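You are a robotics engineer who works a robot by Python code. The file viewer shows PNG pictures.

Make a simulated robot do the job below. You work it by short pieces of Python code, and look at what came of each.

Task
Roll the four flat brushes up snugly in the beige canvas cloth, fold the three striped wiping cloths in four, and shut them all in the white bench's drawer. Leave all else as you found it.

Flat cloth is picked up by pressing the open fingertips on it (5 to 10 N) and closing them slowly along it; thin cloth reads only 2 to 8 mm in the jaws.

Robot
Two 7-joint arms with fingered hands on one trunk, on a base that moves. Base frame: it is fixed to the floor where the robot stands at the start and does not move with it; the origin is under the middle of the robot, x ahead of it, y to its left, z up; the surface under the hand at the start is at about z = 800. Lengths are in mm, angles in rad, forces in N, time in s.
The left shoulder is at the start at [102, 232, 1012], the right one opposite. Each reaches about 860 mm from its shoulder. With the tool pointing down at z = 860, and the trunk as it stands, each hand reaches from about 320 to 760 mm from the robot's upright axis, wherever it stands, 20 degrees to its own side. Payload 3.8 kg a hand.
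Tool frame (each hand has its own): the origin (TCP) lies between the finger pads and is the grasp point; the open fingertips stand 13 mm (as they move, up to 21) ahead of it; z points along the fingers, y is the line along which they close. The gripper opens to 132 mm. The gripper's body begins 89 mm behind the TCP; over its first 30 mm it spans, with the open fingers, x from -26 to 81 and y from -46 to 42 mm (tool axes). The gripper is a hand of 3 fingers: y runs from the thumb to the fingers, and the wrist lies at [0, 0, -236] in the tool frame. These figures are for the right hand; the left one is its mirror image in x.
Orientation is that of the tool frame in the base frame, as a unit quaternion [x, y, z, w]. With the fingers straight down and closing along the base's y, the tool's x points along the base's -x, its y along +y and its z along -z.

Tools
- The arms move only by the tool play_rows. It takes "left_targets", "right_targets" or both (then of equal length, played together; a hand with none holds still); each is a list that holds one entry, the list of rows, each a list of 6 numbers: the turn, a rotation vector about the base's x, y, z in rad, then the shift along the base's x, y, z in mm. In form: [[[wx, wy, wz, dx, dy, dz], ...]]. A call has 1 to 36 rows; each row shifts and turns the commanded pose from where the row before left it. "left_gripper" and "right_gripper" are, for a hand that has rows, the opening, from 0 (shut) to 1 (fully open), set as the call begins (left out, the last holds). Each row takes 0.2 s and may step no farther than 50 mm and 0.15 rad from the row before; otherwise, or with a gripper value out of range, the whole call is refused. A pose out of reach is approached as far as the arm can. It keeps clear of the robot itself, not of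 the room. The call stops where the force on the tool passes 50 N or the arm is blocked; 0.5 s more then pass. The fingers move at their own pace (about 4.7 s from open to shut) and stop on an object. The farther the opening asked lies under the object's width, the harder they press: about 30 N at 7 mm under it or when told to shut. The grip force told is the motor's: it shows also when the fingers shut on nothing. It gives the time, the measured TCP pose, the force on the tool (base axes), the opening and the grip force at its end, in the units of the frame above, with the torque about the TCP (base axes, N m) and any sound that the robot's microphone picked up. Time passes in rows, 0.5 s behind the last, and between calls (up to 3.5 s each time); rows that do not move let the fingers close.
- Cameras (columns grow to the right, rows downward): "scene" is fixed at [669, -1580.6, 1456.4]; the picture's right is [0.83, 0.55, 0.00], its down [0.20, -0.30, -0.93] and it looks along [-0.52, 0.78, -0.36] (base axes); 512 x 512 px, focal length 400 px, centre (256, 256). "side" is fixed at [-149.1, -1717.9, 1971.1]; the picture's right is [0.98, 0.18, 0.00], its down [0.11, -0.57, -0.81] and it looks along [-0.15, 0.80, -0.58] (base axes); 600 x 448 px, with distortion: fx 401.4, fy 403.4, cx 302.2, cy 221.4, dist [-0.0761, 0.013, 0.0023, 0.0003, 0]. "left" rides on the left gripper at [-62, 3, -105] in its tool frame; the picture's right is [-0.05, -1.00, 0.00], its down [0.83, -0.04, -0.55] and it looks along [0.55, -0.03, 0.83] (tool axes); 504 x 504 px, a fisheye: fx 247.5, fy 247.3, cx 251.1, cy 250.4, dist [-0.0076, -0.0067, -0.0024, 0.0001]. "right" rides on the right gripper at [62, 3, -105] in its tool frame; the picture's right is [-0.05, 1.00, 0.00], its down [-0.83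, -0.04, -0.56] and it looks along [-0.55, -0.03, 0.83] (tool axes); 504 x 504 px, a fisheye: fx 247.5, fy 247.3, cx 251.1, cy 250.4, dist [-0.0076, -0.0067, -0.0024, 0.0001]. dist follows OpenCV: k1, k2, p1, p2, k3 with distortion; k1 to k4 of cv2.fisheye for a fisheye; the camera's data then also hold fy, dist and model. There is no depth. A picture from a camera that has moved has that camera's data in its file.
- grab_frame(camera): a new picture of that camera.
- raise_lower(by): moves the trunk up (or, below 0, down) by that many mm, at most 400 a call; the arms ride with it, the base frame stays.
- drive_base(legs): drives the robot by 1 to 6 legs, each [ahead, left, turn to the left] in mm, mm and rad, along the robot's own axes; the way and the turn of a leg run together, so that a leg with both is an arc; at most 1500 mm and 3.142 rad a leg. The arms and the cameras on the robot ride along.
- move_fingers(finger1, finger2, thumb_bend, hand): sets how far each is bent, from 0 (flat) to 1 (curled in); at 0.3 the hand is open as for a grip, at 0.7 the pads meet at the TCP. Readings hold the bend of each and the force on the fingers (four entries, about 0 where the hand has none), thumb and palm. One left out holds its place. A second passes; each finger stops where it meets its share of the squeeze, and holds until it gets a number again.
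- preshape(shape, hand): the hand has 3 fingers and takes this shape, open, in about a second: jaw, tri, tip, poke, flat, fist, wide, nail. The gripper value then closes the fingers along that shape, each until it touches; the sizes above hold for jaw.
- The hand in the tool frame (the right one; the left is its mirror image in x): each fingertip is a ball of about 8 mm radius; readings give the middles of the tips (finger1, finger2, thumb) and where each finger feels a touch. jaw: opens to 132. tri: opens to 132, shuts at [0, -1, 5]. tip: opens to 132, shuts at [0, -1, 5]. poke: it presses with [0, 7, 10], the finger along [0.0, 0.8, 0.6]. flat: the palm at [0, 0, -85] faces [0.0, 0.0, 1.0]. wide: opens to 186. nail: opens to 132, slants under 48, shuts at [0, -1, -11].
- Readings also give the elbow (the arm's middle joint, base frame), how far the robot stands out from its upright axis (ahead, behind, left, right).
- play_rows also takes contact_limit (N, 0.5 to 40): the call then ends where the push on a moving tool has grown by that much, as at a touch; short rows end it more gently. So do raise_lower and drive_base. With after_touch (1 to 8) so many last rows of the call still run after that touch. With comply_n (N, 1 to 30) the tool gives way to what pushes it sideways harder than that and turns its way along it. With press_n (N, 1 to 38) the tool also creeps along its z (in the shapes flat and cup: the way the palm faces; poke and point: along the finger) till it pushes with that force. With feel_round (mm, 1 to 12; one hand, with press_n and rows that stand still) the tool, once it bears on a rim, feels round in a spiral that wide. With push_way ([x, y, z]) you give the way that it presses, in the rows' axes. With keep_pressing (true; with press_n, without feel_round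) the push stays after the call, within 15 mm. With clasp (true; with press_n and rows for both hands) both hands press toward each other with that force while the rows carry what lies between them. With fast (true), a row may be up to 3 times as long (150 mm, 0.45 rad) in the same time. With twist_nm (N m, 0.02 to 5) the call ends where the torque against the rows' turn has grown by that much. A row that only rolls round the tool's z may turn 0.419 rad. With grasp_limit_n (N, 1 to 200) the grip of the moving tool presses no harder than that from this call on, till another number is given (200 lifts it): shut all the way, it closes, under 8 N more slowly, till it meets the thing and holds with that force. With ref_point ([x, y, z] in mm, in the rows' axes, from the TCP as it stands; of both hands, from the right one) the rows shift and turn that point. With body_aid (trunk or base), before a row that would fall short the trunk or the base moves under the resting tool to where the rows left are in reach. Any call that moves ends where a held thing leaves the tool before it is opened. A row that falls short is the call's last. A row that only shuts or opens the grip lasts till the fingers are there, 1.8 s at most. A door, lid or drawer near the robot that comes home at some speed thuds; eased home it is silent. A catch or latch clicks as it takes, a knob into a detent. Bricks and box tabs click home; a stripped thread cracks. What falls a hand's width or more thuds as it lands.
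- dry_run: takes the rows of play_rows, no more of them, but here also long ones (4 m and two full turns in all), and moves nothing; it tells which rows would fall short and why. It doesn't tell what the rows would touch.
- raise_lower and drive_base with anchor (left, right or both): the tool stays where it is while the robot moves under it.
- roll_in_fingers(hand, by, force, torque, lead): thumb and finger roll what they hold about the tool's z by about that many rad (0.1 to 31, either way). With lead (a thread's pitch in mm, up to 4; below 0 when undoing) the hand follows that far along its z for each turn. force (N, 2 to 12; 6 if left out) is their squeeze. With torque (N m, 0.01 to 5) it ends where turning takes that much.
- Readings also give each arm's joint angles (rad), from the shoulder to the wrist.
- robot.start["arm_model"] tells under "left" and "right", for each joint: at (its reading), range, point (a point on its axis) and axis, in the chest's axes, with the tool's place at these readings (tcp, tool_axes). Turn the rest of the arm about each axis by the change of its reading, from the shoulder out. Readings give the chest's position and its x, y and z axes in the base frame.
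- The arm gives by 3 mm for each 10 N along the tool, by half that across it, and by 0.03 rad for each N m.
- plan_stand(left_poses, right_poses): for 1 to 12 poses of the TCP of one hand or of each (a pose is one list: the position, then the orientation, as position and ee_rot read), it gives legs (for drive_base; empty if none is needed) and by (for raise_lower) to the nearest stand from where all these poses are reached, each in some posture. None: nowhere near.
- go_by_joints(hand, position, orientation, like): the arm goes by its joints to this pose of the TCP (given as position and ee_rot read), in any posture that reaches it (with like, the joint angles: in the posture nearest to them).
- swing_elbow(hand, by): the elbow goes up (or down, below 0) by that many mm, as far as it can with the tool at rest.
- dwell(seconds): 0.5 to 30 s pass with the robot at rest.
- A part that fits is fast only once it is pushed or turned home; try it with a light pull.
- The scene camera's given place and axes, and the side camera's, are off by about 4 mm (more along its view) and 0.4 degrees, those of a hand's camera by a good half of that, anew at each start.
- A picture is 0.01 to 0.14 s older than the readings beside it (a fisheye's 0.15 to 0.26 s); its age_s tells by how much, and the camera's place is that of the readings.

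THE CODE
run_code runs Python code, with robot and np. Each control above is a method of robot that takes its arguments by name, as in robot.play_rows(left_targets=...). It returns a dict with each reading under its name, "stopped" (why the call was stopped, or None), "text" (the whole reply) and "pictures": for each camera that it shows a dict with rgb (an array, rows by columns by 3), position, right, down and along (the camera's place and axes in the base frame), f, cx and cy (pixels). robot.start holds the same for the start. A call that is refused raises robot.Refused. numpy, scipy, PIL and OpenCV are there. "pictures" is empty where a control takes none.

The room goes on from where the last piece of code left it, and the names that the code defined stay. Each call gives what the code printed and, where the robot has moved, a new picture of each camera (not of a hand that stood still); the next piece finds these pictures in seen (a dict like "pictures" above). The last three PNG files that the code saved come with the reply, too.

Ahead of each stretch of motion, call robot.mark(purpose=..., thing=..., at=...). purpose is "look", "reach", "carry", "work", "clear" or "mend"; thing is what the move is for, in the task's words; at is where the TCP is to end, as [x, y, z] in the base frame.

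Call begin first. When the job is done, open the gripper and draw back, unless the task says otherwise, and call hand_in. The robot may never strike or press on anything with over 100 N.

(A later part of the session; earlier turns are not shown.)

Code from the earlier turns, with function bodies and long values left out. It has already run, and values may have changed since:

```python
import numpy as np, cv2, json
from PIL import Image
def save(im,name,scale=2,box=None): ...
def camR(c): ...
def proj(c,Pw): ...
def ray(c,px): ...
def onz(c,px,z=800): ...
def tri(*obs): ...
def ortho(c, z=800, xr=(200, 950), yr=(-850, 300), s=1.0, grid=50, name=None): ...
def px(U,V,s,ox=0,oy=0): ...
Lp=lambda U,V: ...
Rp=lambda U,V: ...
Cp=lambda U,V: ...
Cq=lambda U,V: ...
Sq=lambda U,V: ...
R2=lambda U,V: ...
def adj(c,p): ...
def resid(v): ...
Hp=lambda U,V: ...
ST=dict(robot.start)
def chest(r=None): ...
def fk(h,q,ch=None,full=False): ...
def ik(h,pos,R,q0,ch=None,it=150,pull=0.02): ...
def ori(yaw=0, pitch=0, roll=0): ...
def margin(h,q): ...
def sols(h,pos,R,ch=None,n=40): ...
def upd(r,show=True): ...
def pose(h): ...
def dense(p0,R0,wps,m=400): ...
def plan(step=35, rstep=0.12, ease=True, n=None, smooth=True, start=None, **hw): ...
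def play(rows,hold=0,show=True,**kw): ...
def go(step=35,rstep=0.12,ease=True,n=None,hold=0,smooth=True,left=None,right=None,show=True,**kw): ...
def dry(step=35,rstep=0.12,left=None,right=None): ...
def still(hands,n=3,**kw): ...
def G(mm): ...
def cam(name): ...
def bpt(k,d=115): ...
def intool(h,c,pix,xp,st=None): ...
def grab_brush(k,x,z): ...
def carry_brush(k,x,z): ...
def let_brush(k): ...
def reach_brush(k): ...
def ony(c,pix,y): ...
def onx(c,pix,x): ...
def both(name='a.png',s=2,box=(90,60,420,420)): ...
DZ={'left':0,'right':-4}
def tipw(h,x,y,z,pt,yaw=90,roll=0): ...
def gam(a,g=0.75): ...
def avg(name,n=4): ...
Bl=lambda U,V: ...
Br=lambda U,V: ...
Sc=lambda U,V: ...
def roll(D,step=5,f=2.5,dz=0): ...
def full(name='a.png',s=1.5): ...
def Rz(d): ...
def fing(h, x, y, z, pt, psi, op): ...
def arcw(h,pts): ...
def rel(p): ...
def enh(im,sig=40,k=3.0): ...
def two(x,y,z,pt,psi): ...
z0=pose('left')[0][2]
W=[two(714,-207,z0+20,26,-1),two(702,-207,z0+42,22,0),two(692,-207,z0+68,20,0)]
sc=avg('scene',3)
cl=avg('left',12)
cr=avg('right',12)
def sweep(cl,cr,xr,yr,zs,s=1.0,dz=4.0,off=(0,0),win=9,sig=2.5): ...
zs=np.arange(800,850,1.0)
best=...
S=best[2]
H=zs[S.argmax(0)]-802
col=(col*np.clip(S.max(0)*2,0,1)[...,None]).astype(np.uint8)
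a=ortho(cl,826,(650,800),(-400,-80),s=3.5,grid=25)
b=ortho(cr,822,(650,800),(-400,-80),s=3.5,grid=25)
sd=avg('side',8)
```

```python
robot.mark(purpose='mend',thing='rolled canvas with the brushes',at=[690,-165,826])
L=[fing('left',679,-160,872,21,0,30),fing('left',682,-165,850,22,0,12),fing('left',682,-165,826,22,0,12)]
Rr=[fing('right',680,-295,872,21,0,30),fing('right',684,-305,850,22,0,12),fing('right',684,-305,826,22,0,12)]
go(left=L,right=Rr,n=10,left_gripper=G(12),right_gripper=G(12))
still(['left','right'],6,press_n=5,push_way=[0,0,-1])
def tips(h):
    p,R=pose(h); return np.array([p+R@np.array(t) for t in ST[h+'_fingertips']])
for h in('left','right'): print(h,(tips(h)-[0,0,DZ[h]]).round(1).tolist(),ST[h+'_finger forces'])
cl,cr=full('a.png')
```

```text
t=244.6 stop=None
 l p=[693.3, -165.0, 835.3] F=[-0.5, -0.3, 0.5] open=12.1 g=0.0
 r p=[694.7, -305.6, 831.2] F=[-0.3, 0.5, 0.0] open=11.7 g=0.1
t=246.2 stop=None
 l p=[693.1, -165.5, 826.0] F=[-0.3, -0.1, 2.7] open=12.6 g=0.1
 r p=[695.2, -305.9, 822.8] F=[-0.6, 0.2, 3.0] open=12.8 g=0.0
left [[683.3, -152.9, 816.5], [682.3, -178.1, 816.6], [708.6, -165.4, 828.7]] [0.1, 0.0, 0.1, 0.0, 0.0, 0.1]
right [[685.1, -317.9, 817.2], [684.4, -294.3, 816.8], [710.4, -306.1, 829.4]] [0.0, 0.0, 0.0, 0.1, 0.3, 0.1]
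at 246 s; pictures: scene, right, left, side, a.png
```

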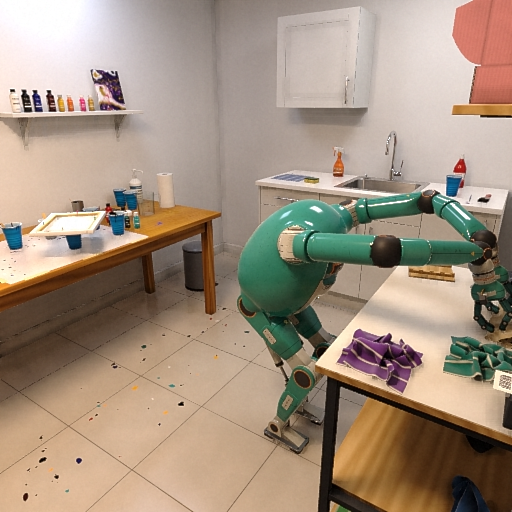

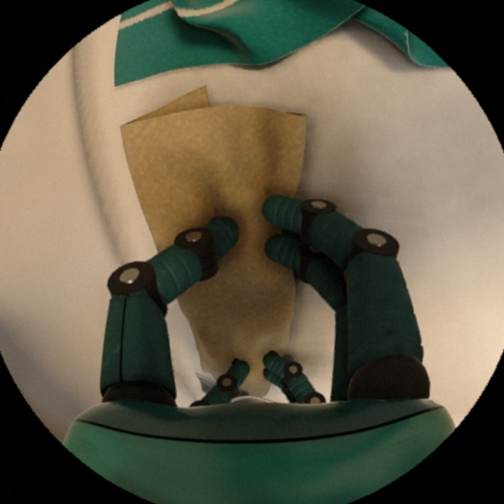

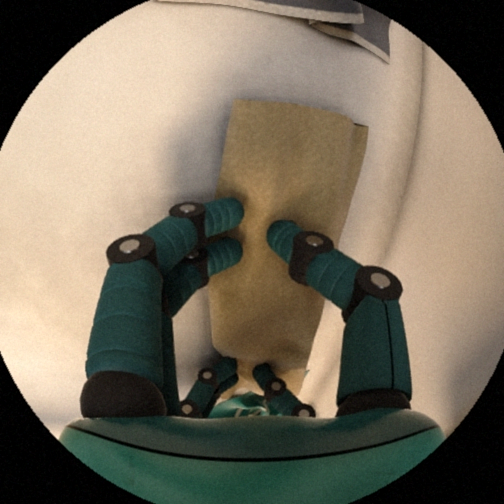

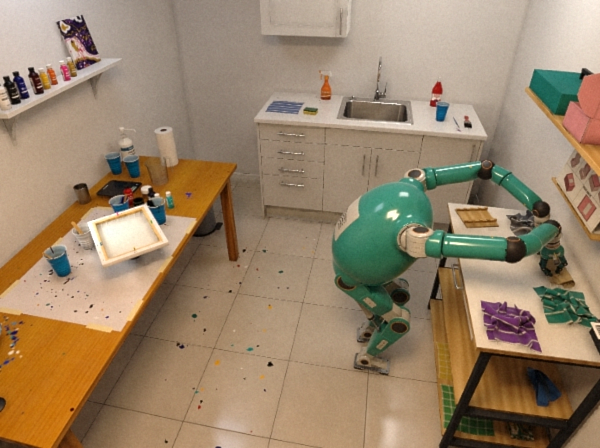

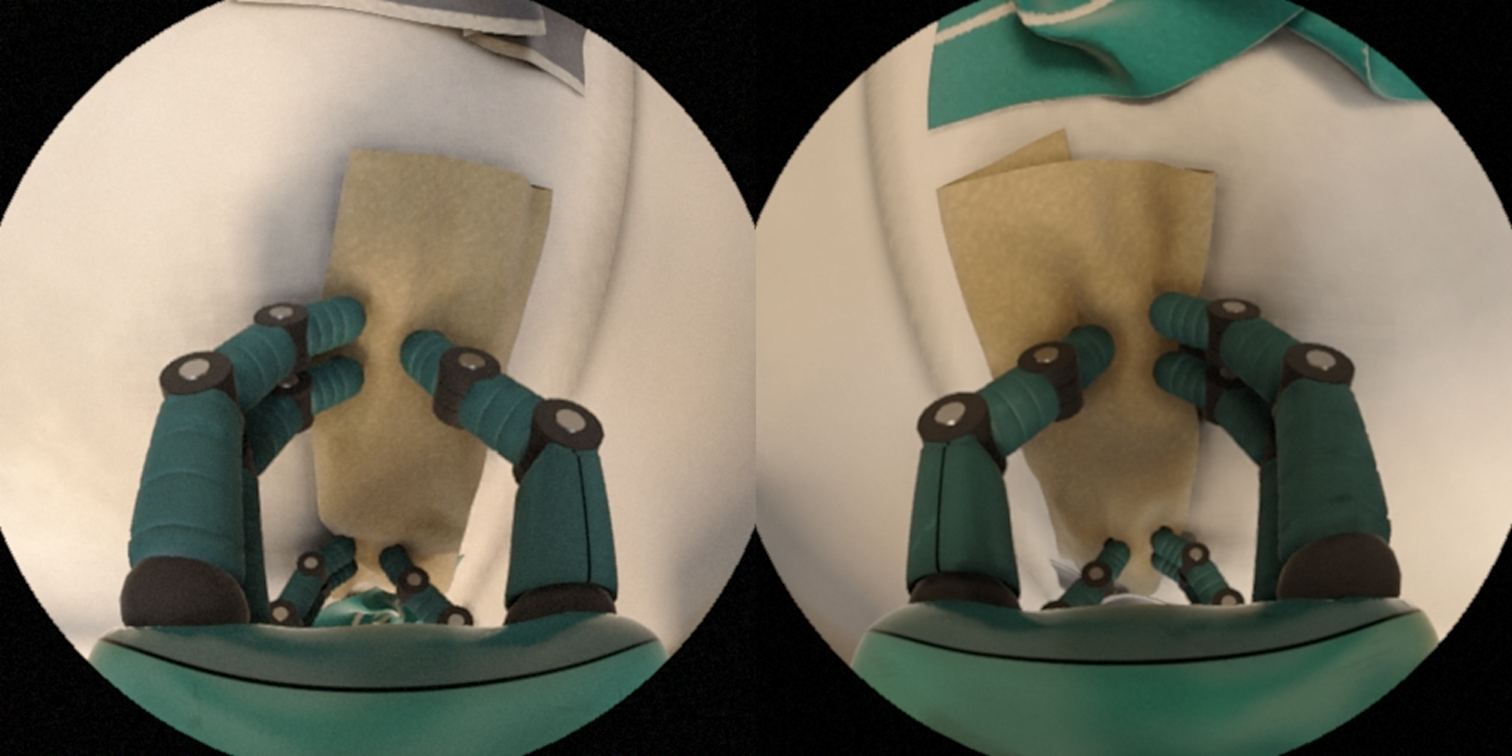

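```python
robot.mark(purpose='mend',thing='rolled canvas with the brushes',at=[552,-165,822])
zl=tips('left')[:2,2].mean(); zr=tips('right')[:2,2].mean()+4
L=[fing('left',655,-165,zl,22,0,3),fing('left',600,-165,zl,14,0,3),fing('left',543,-165,zl,3,0,3)]
Rr=[fing('right',657,-306,zr,22,0,3),fing('right',602,-306,zr,14,0,3),fing('right',545,-306,zr,3,0,3)]
go(left=L,right=Rr,step=14,press_n=5,push_way=[0,0,-1],left_gripper=G(3),right_gripper=G(3),hold=1)
for h in('left','right'): print(h,(tips(h)-[0,0,DZ[h]]).round(1).tolist(),ST[h+'_finger forces'],ST[h+'_wrist_torque'])
cl,cr=full('a.png')
a=ortho(cl,818,(490,680),(-400,-80),s=2.3,grid=25); b=ortho(cr,814,(490,680),(-400,-80),s=2.3,grid=25)
Image.fromarray(np.hstack([enh(a,30,4),enh(b,30,4)])).save('c.png')
sc=avg('scene',4); save(sc,'b.png',10,(420,270,510,345))
```

```text
t=249.4 stop=None
 l p=[553.4, -165.0, 820.1] F=[1.6, -0.1, 7.1] open=1.7 g=0.5
 r p=[554.6, -305.4, 826.7] F=[1.2, 0.3, 6.8] open=1.5 g=0.5
left [[547.4, -153.2, 814.6], [546.8, -177.1, 815.1], [562.0, -165.2, 816.4]] [0.0, 0.0, 0.0, 0.1, 0.0, 0.0] [0.0, -0.08, 0.0]
right [[549.3, -317.1, 827.3], [546.8, -293.7, 825.1], [564.0, -305.1, 827.4]] [0.1, 0.1, 0.1, 0.0, 0.1, 0.0] [-0.08, -0.08, -0.01]
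at 249 s; pictures: scene, right, left, side, a.png, c.png, b.png
```

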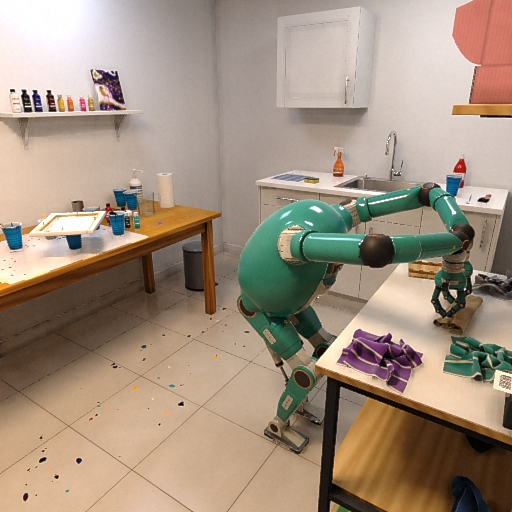

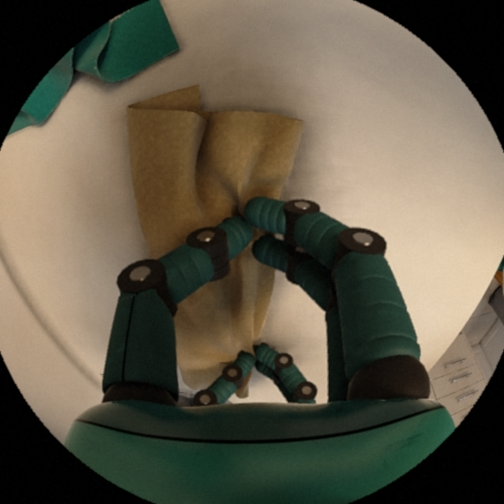

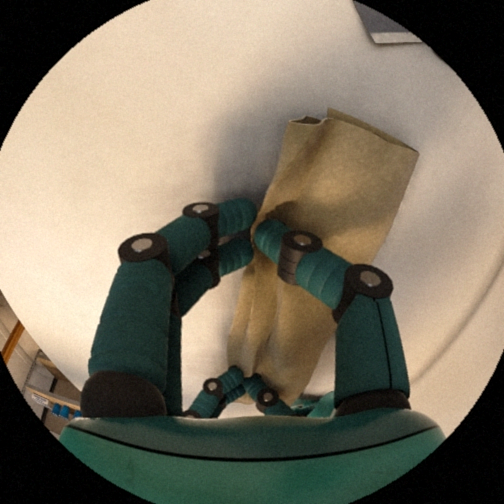

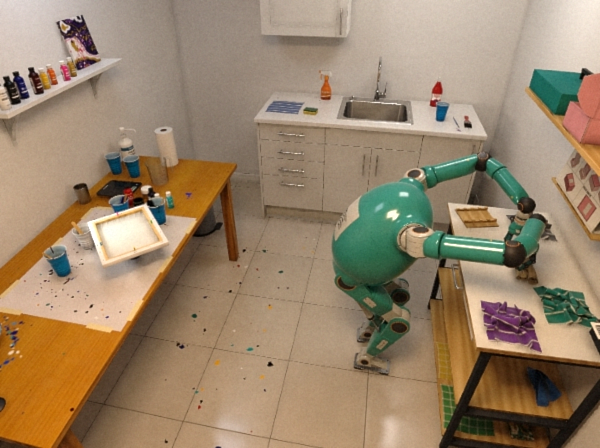

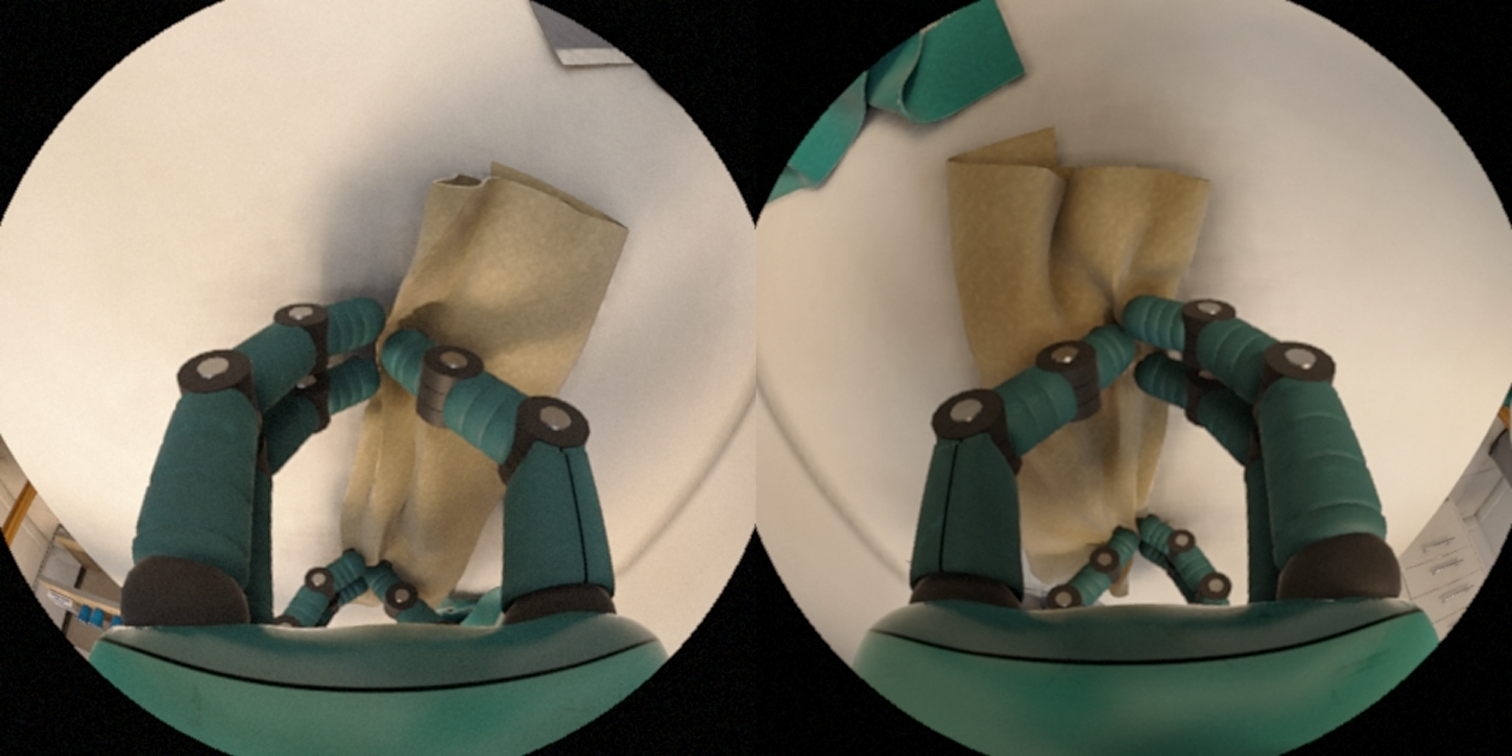

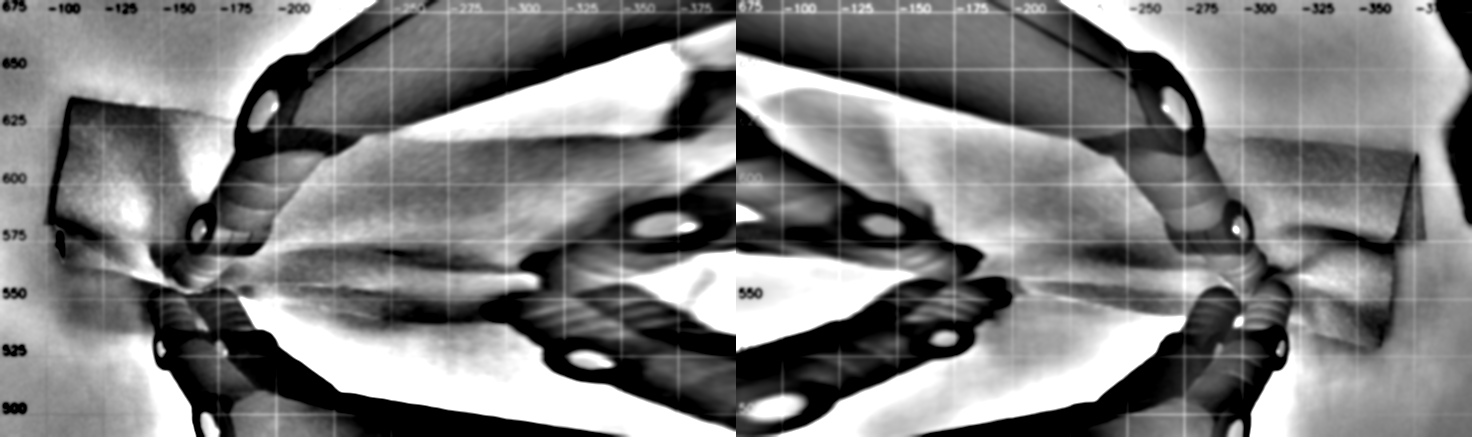

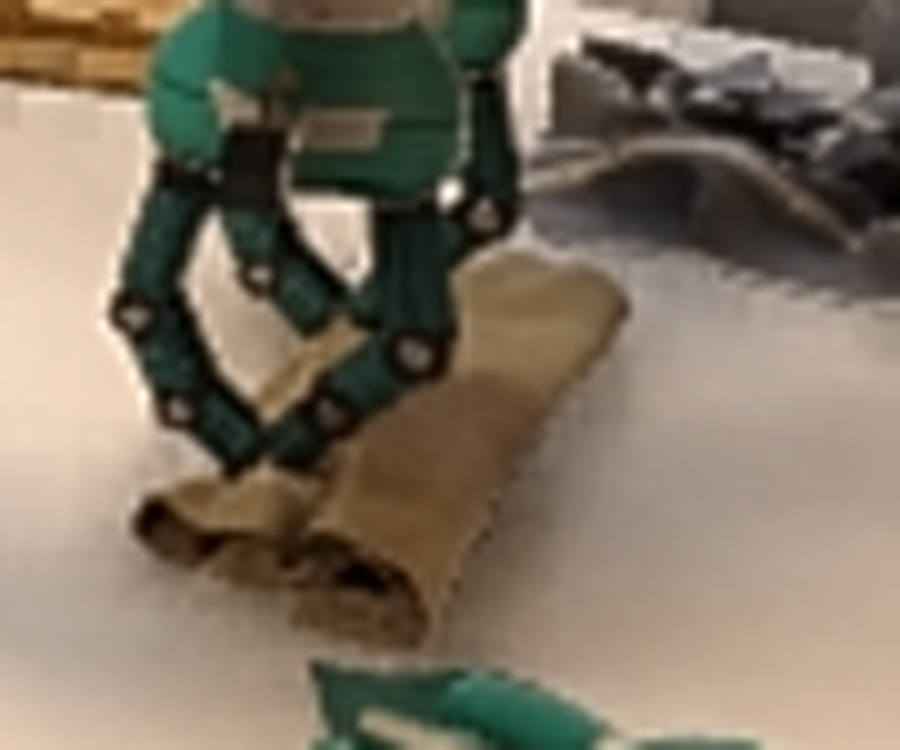

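```python
still(['left','right'],2,left_gripper=0,right_gripper=0,grasp_limit_n=25)
R0=ori(90,2)
go(left=[(np.array([557,-165,840]),R0),(np.array([574,-165,858]),R0)],right=[(np.array([557,-305,850]),R0),(np.array([570,-305,876]),R0)],step=9)
cl,cr=full('a.png')
sc=avg('scene',4); save(sc,'b.png',10,(420,270,510,345))
```

```text
t=250.3 stop=None
 l p=[552.7, -164.4, 819.2] F=[1.0, -0.4, 4.5] open=0.0 g=25.0
 r p=[553.9, -305.0, 826.7] F=[-0.5, 0.6, 6.3] open=0.0 g=25.4
t=252.6 stop=None
 l p=[573.9, -164.7, 855.8] F=[-0.1, -1.4, 0.2] open=0.0 g=24.6
 r p=[571.2, -305.6, 873.1] F=[-0.2, 2.1, -0.6] open=0.0 g=24.7
at 253 s; pictures: scene, right, left, side, a.png, b.png
```

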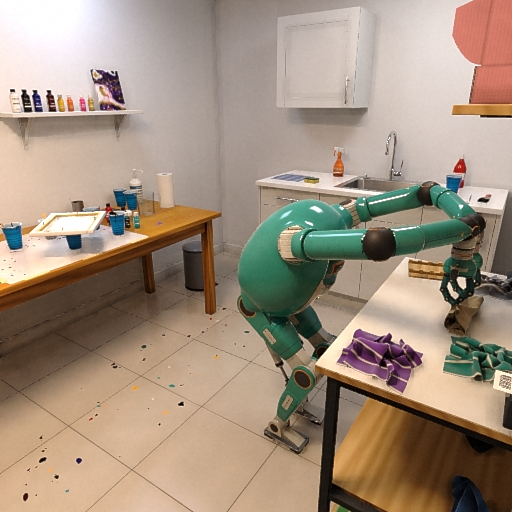

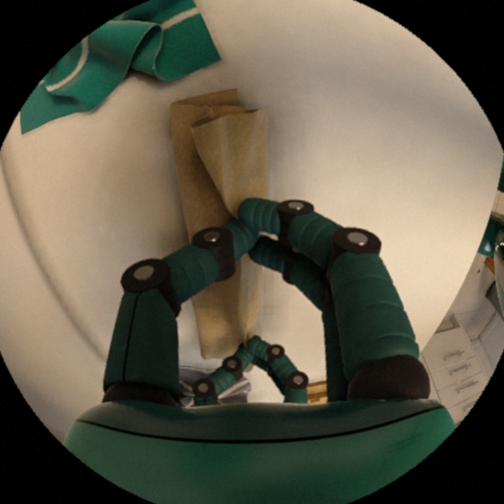

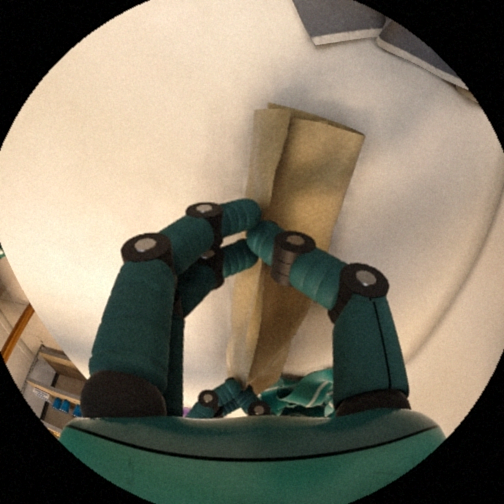

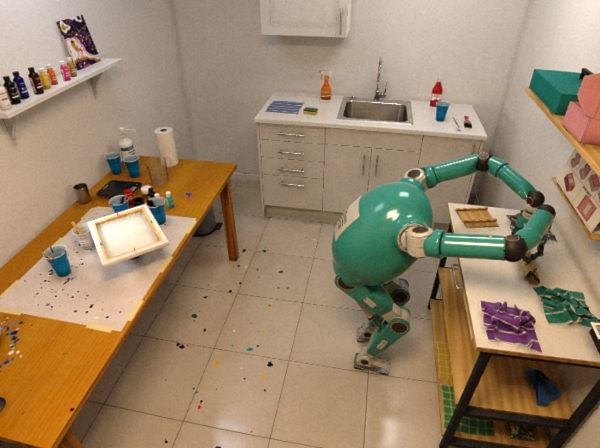

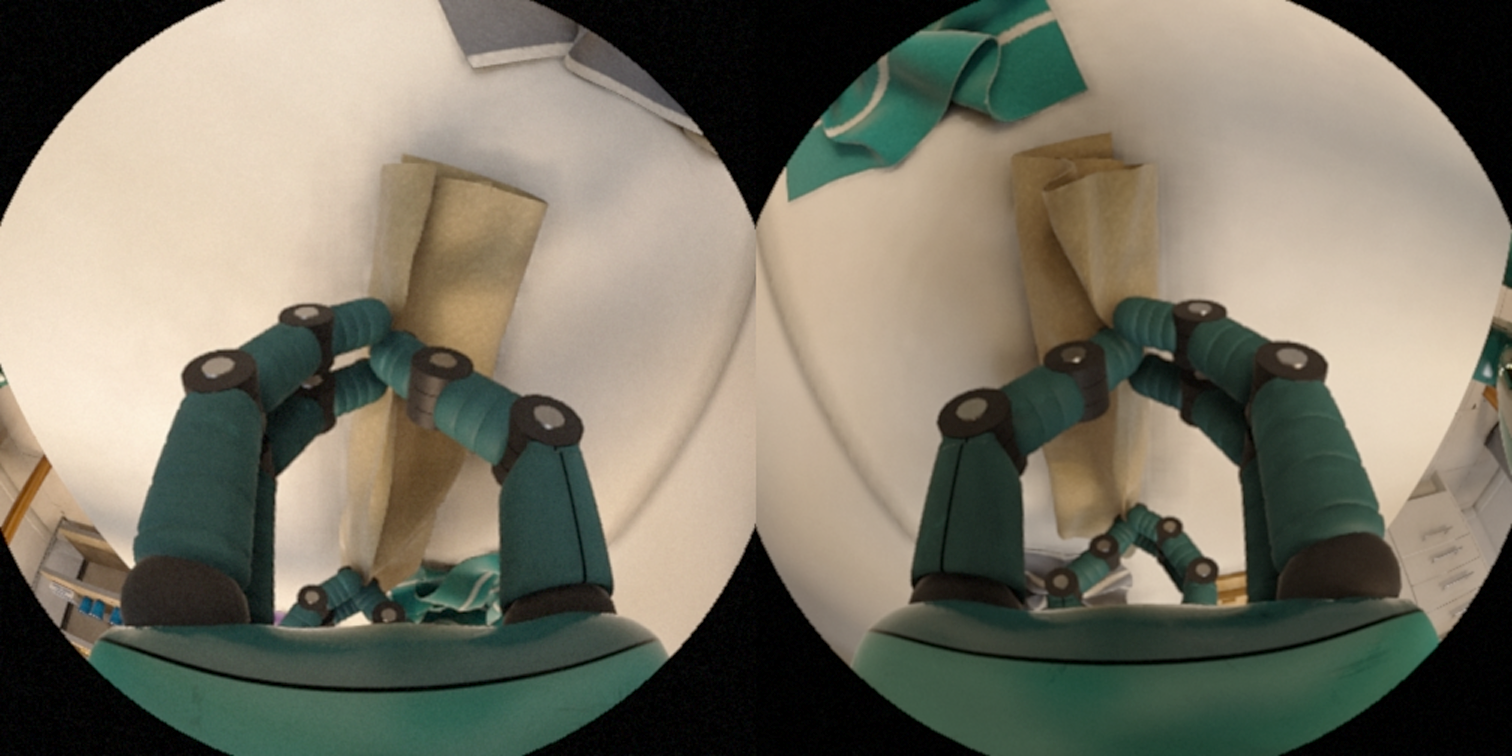

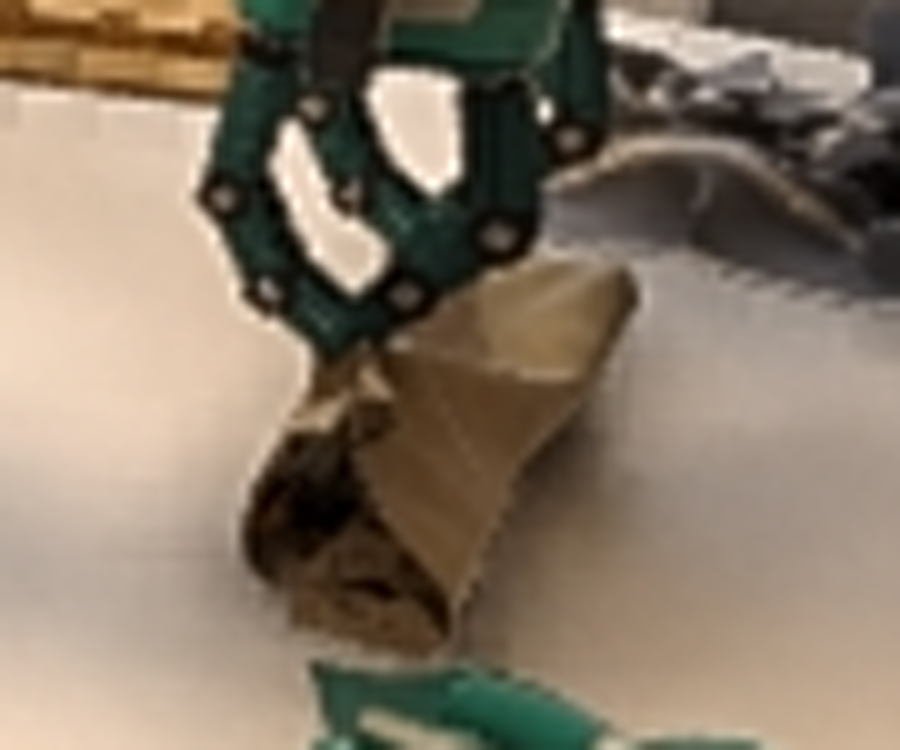

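```python
sc=avg('scene',16); sd=avg('side',16)
def zoom(c,box,s,g=0.55):
    a=np.asarray(c['rgb'])[box[1]:box[3],box[0]:box[2]].astype(np.float32)/255
    a=cv2.resize(a,None,fx=s,fy=s,interpolation=cv2.INTER_LANCZOS4)
    return (255*np.clip(a,0,1)**g).astype(np.uint8)
a=zoom(sc,(435,292,490,345),16)
for x in range(540,641,20):
    for z in range(803,884,20):
        uv=proj(sc,np.array([x,-368.,z])); cv2.circle(a,(int((uv[0]-435+0.5)*16),int((uv[1]-292+0.5)*16)),2,(0,255,255),-1)
Image.fromarray(a).save('a.png')
b=zoom(sd,(510,250,560,298),16); Image.fromarray(b).save('b.png')
cl=avg('left',6); cr=avg('right',6)
Image.fromarray(np.hstack([zoom(cl,(220,80,390,230),4.5,0.7),zoom(cr,(140,70,310,220),4.5,0.7)])).save('c.png')
```

```text
at 253 s; pictures: a.png, b.png, c.png
```

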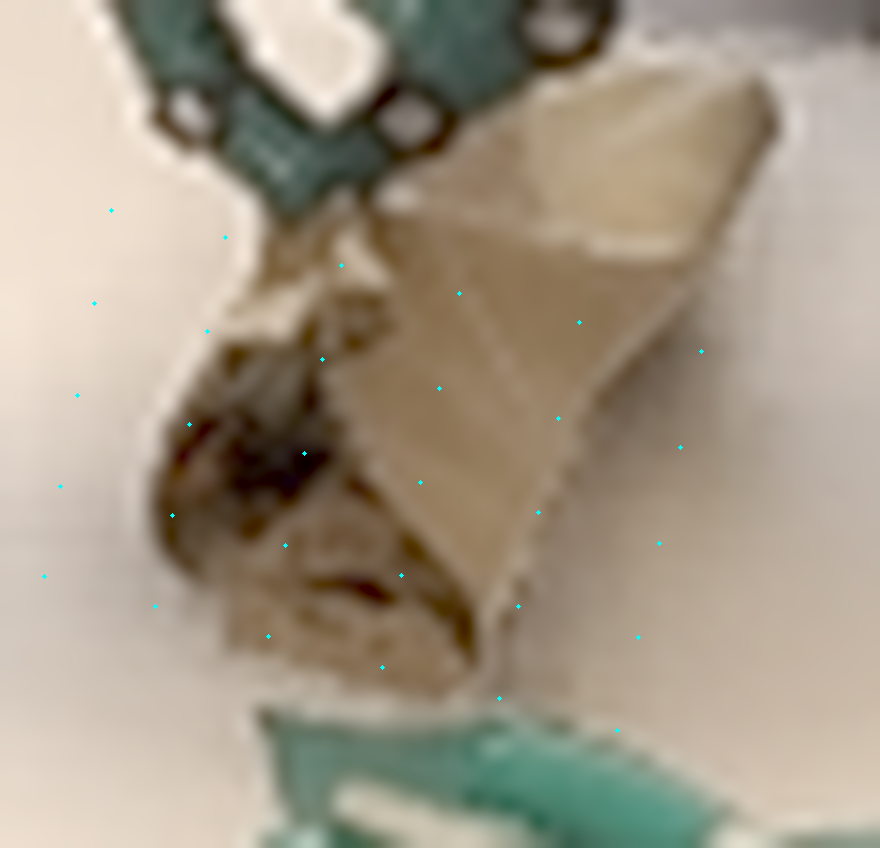

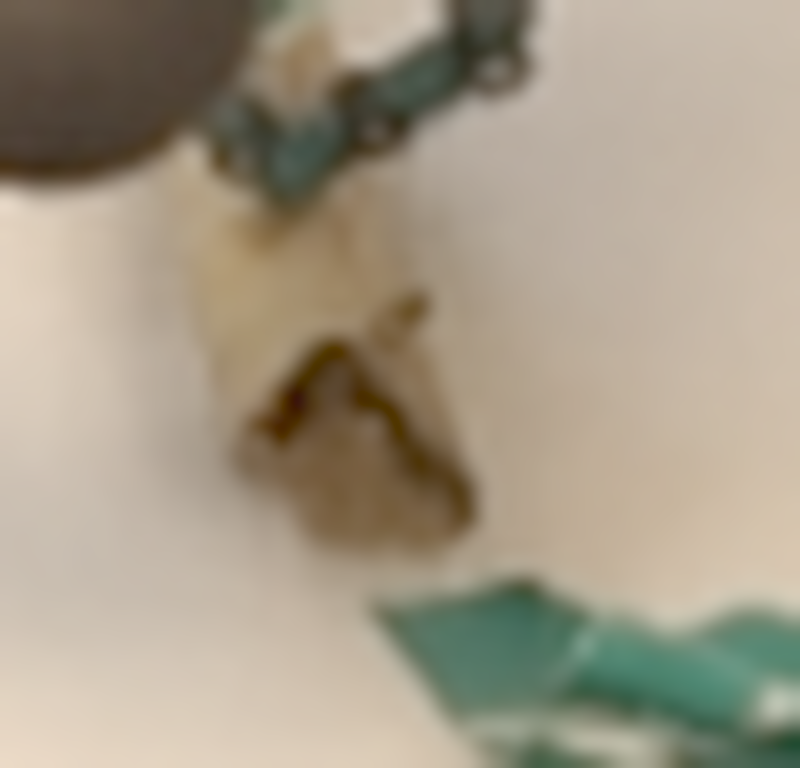

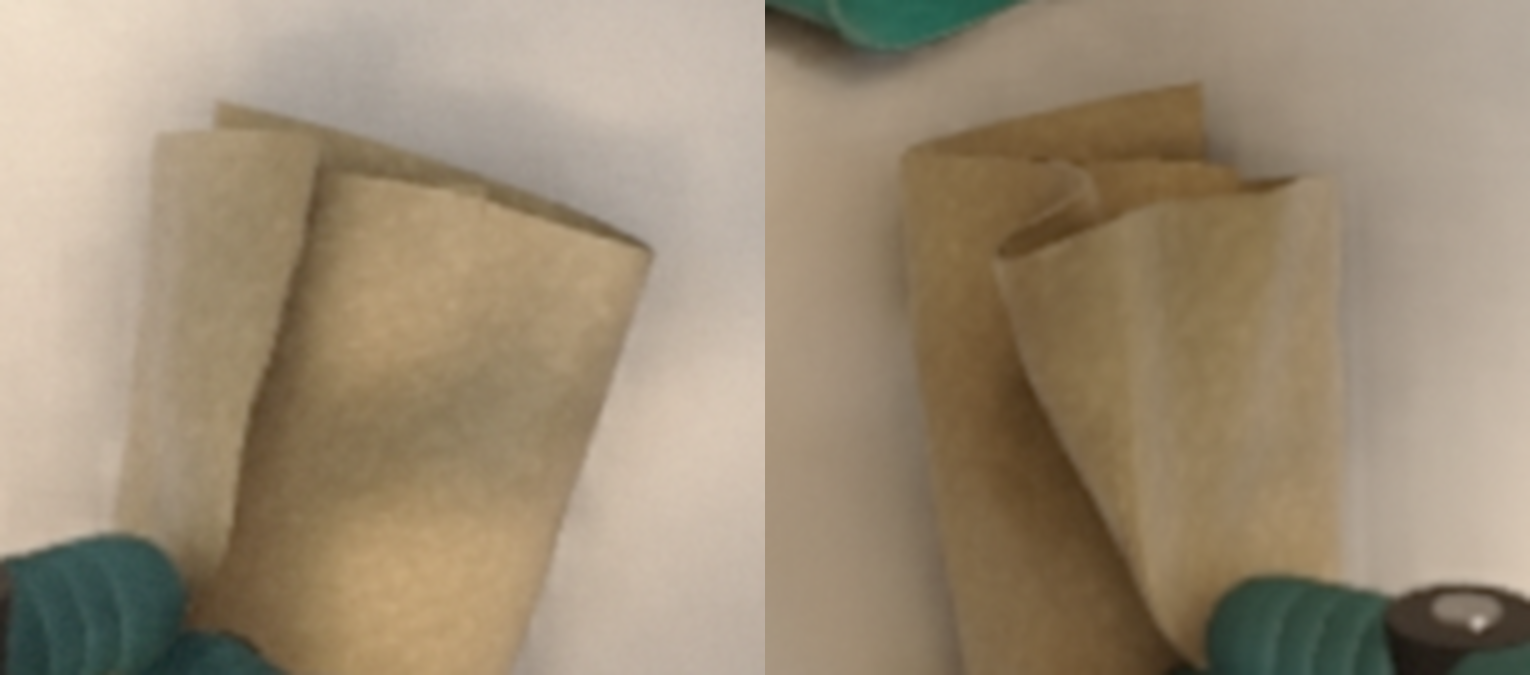

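```python
robot.mark(purpose='mend',thing='rolled canvas with the brushes',at=[682,-165,830])
L=[(np.array([596,-165,874]),ori(90,3)),(np.array([622,-165,879]),ori(90,6)),(np.array([658,-165,864]),ori(90,10)),(np.array([682,-165,832]),ori(90,13))]
Rr=[(np.array([588,-305,882]),ori(90,3)),(np.array([612,-305,885]),ori(90,6)),(np.array([652,-305,866]),ori(90,10)),(np.array([680,-305,829]),ori(90,13))]
go(left=L,right=Rr,step=11)
cl,cr=full('a.png')
sc=avg('scene',6); Image.fromarray(zoom(sc,(430,275,512,345),11,0.75)).save('b.png')
a=ortho(cl,814,(530,720),(-400,-80),s=2.3,grid=25); b=ortho(cr,810,(530,720),(-400,-80),s=2.3,grid=25)
Image.fromarray(gam(np.hstack([a,b]))).save('c.png')
```

```text
t=256.2 stop=None
 l p=[682.0, -165.2, 831.5] F=[-0.4, -0.3, 0.2] open=0.0 g=25.2
 r p=[679.3, -305.3, 828.7] F=[0.0, 1.0, 1.1] open=0.0 g=24.8
at 256 s; pictures: scene, right, left, side, a.png, b.png, c.png
```

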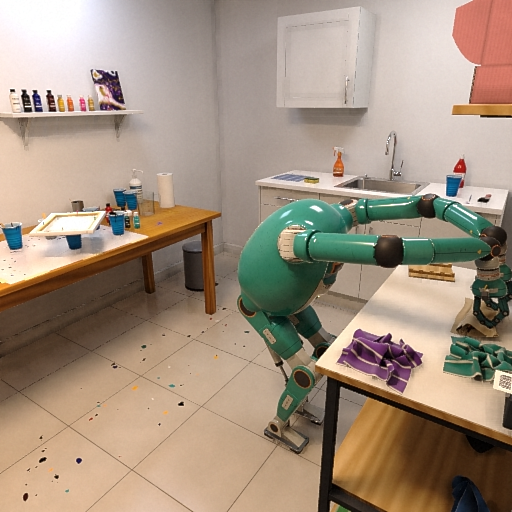

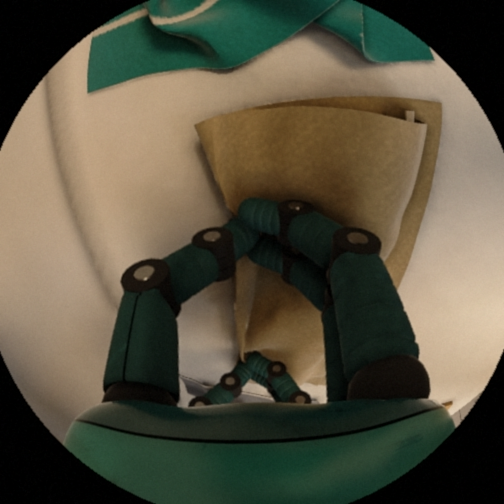

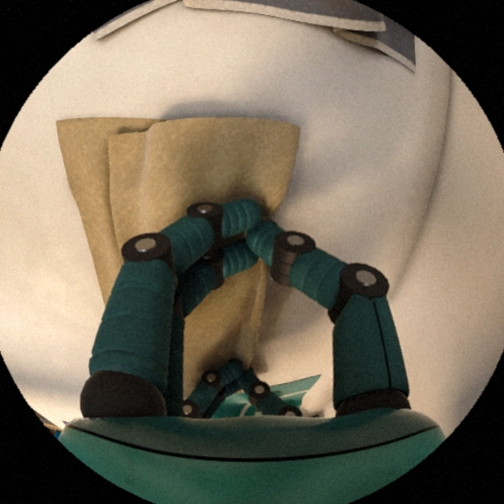

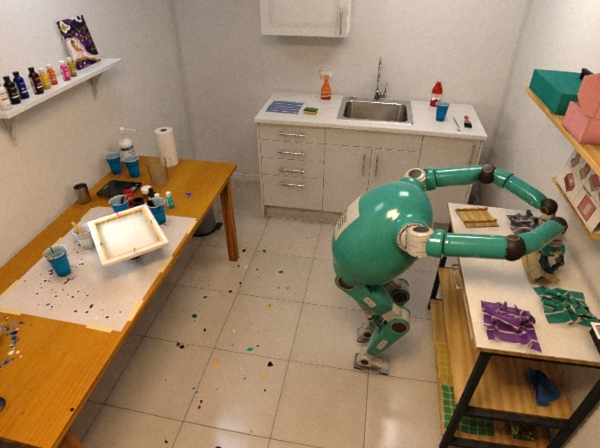

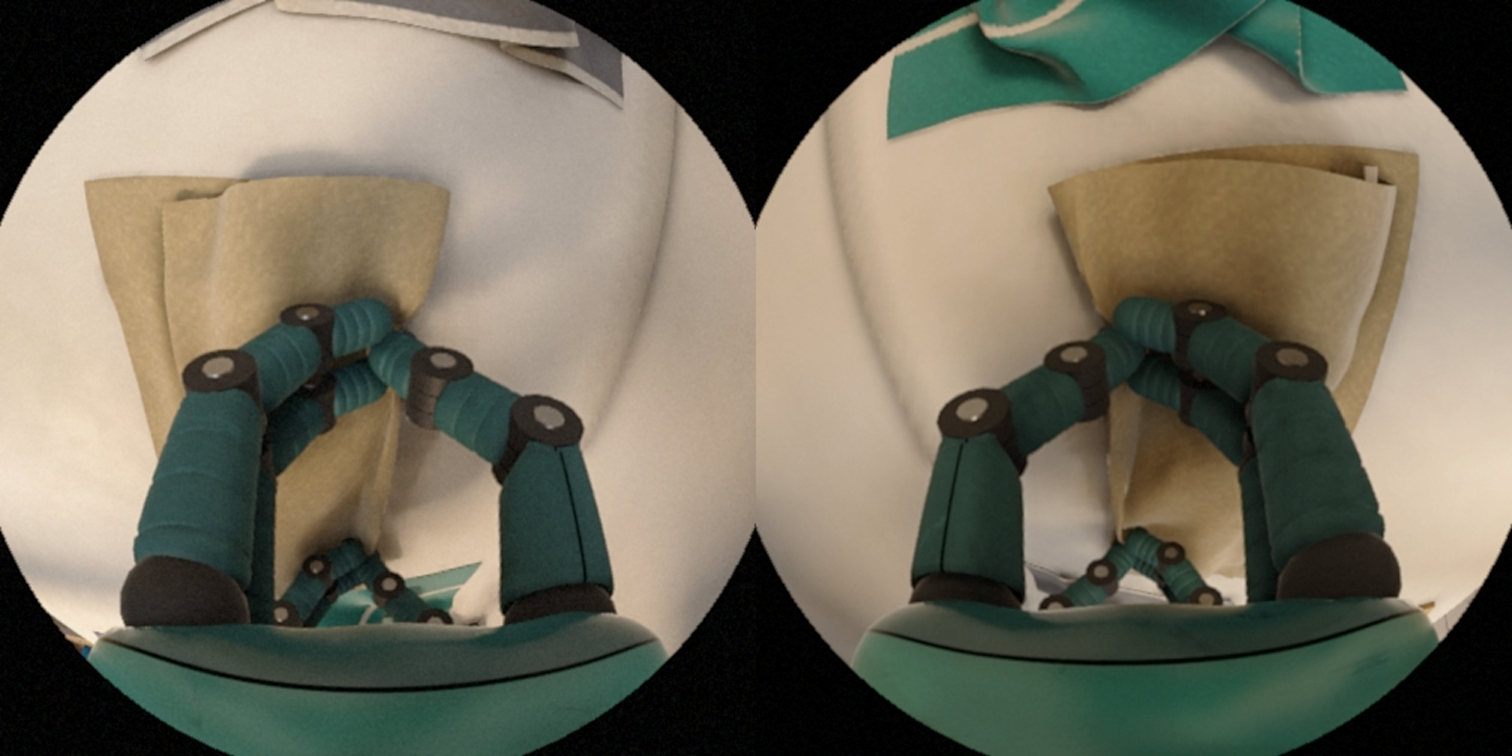

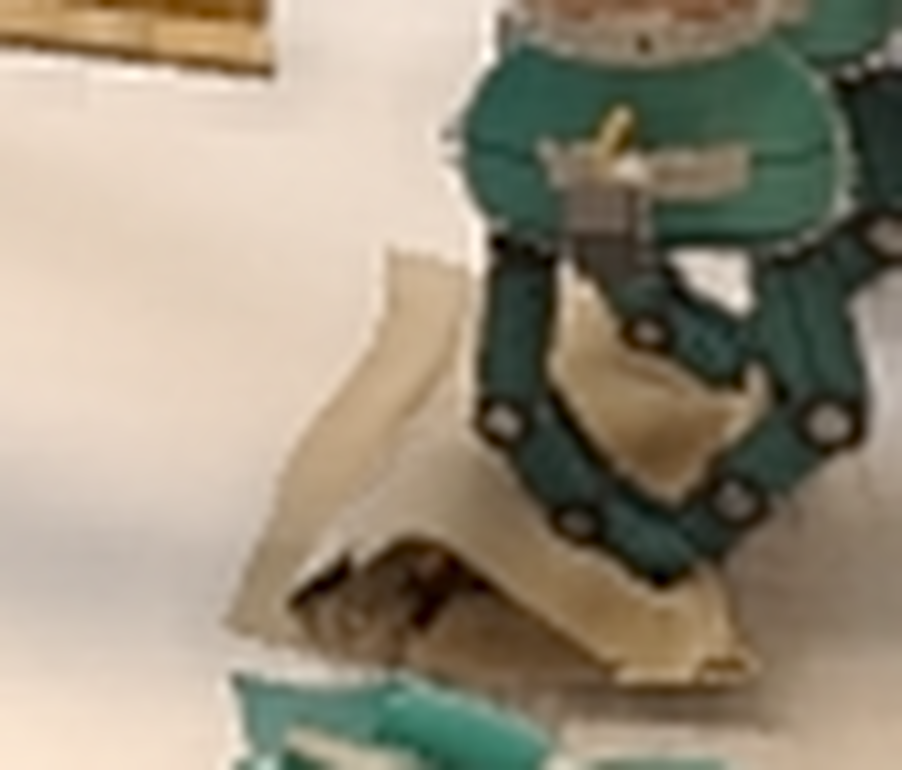

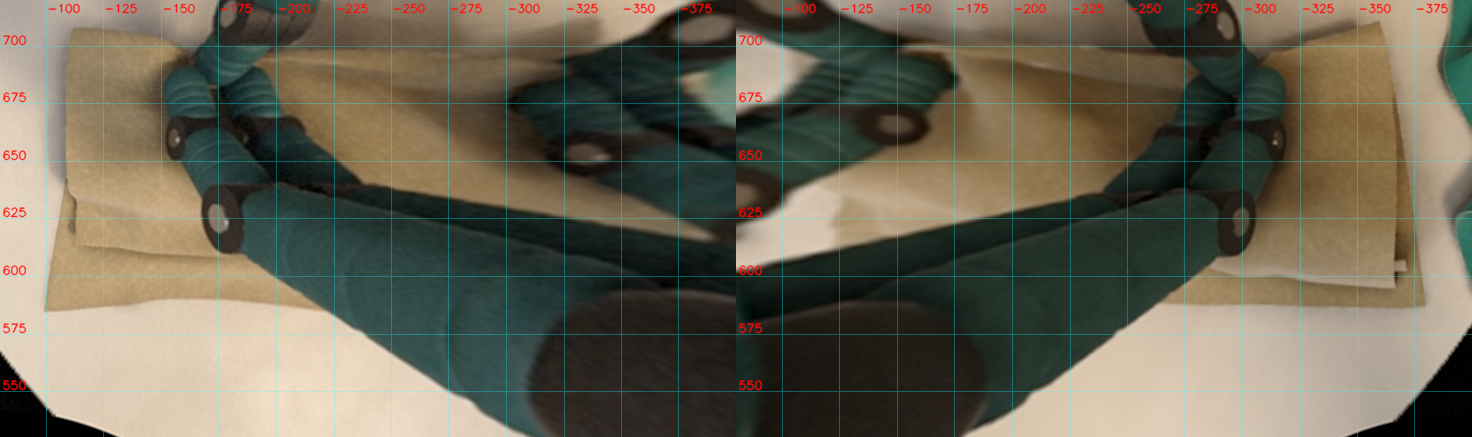

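```python
robot.mark(purpose='mend',thing='beige canvas cloth',at=[603,-160,862])
pl,pr=pose('left')[0],pose('right')[0]
go(left=[(pl+[3,0,3],ori(90,13)),(pl+[3,0,22],ori(90,13))],right=[(pr+[3,0,3],ori(90,13)),(pr+[3,0,22],ori(90,13))],n=4,ease=False,left_gripper=G(20),right_gripper=G(20))
go(left=[(np.array([668,-163,882]),ori(90,12)),(np.array([598,-160,876]),ori(90,10))],right=[(np.array([668,-300,880]),ori(90,12)),(np.array([598,-295,872]),ori(90,10))],step=24,left_gripper=G(4),right_gripper=G(4))
cl,cr=full('a.png')
sc=avg('scene',6); Image.fromarray(zoom(sc,(430,275,512,345),11,0.75)).save('b.png')
a=ortho(cl,809,(550,730),(-400,-80),s=2.3,grid=25); b=ortho(cr,805,(550,730),(-400,-80),s=2.3,grid=25)
Image.fromarray(np.vstack([gam(np.hstack([a,b])),cv2.cvtColor(np.hstack([enh(a,30,4),enh(b,30,4)]),cv2.COLOR_GRAY2RGB)])).save('c.png')
```

```text
t=257.5 stop=None
 l p=[685.0, -164.8, 853.0] F=[0.1, 0.0, -0.1] open=19.4 g=0.1
 r p=[682.2, -305.4, 850.8] F=[-0.3, 0.6, -0.1] open=20.2 g=0.0
t=259.1 stop=None
 l p=[597.5, -160.1, 876.9] F=[-0.1, 0.2, 0.4] open=4.1 g=0.2
 r p=[597.8, -295.2, 872.0] F=[-0.2, 0.7, 0.0] open=4.6 g=0.1
at 259 s; pictures: scene, right, left, side, a.png, b.png, c.png
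```

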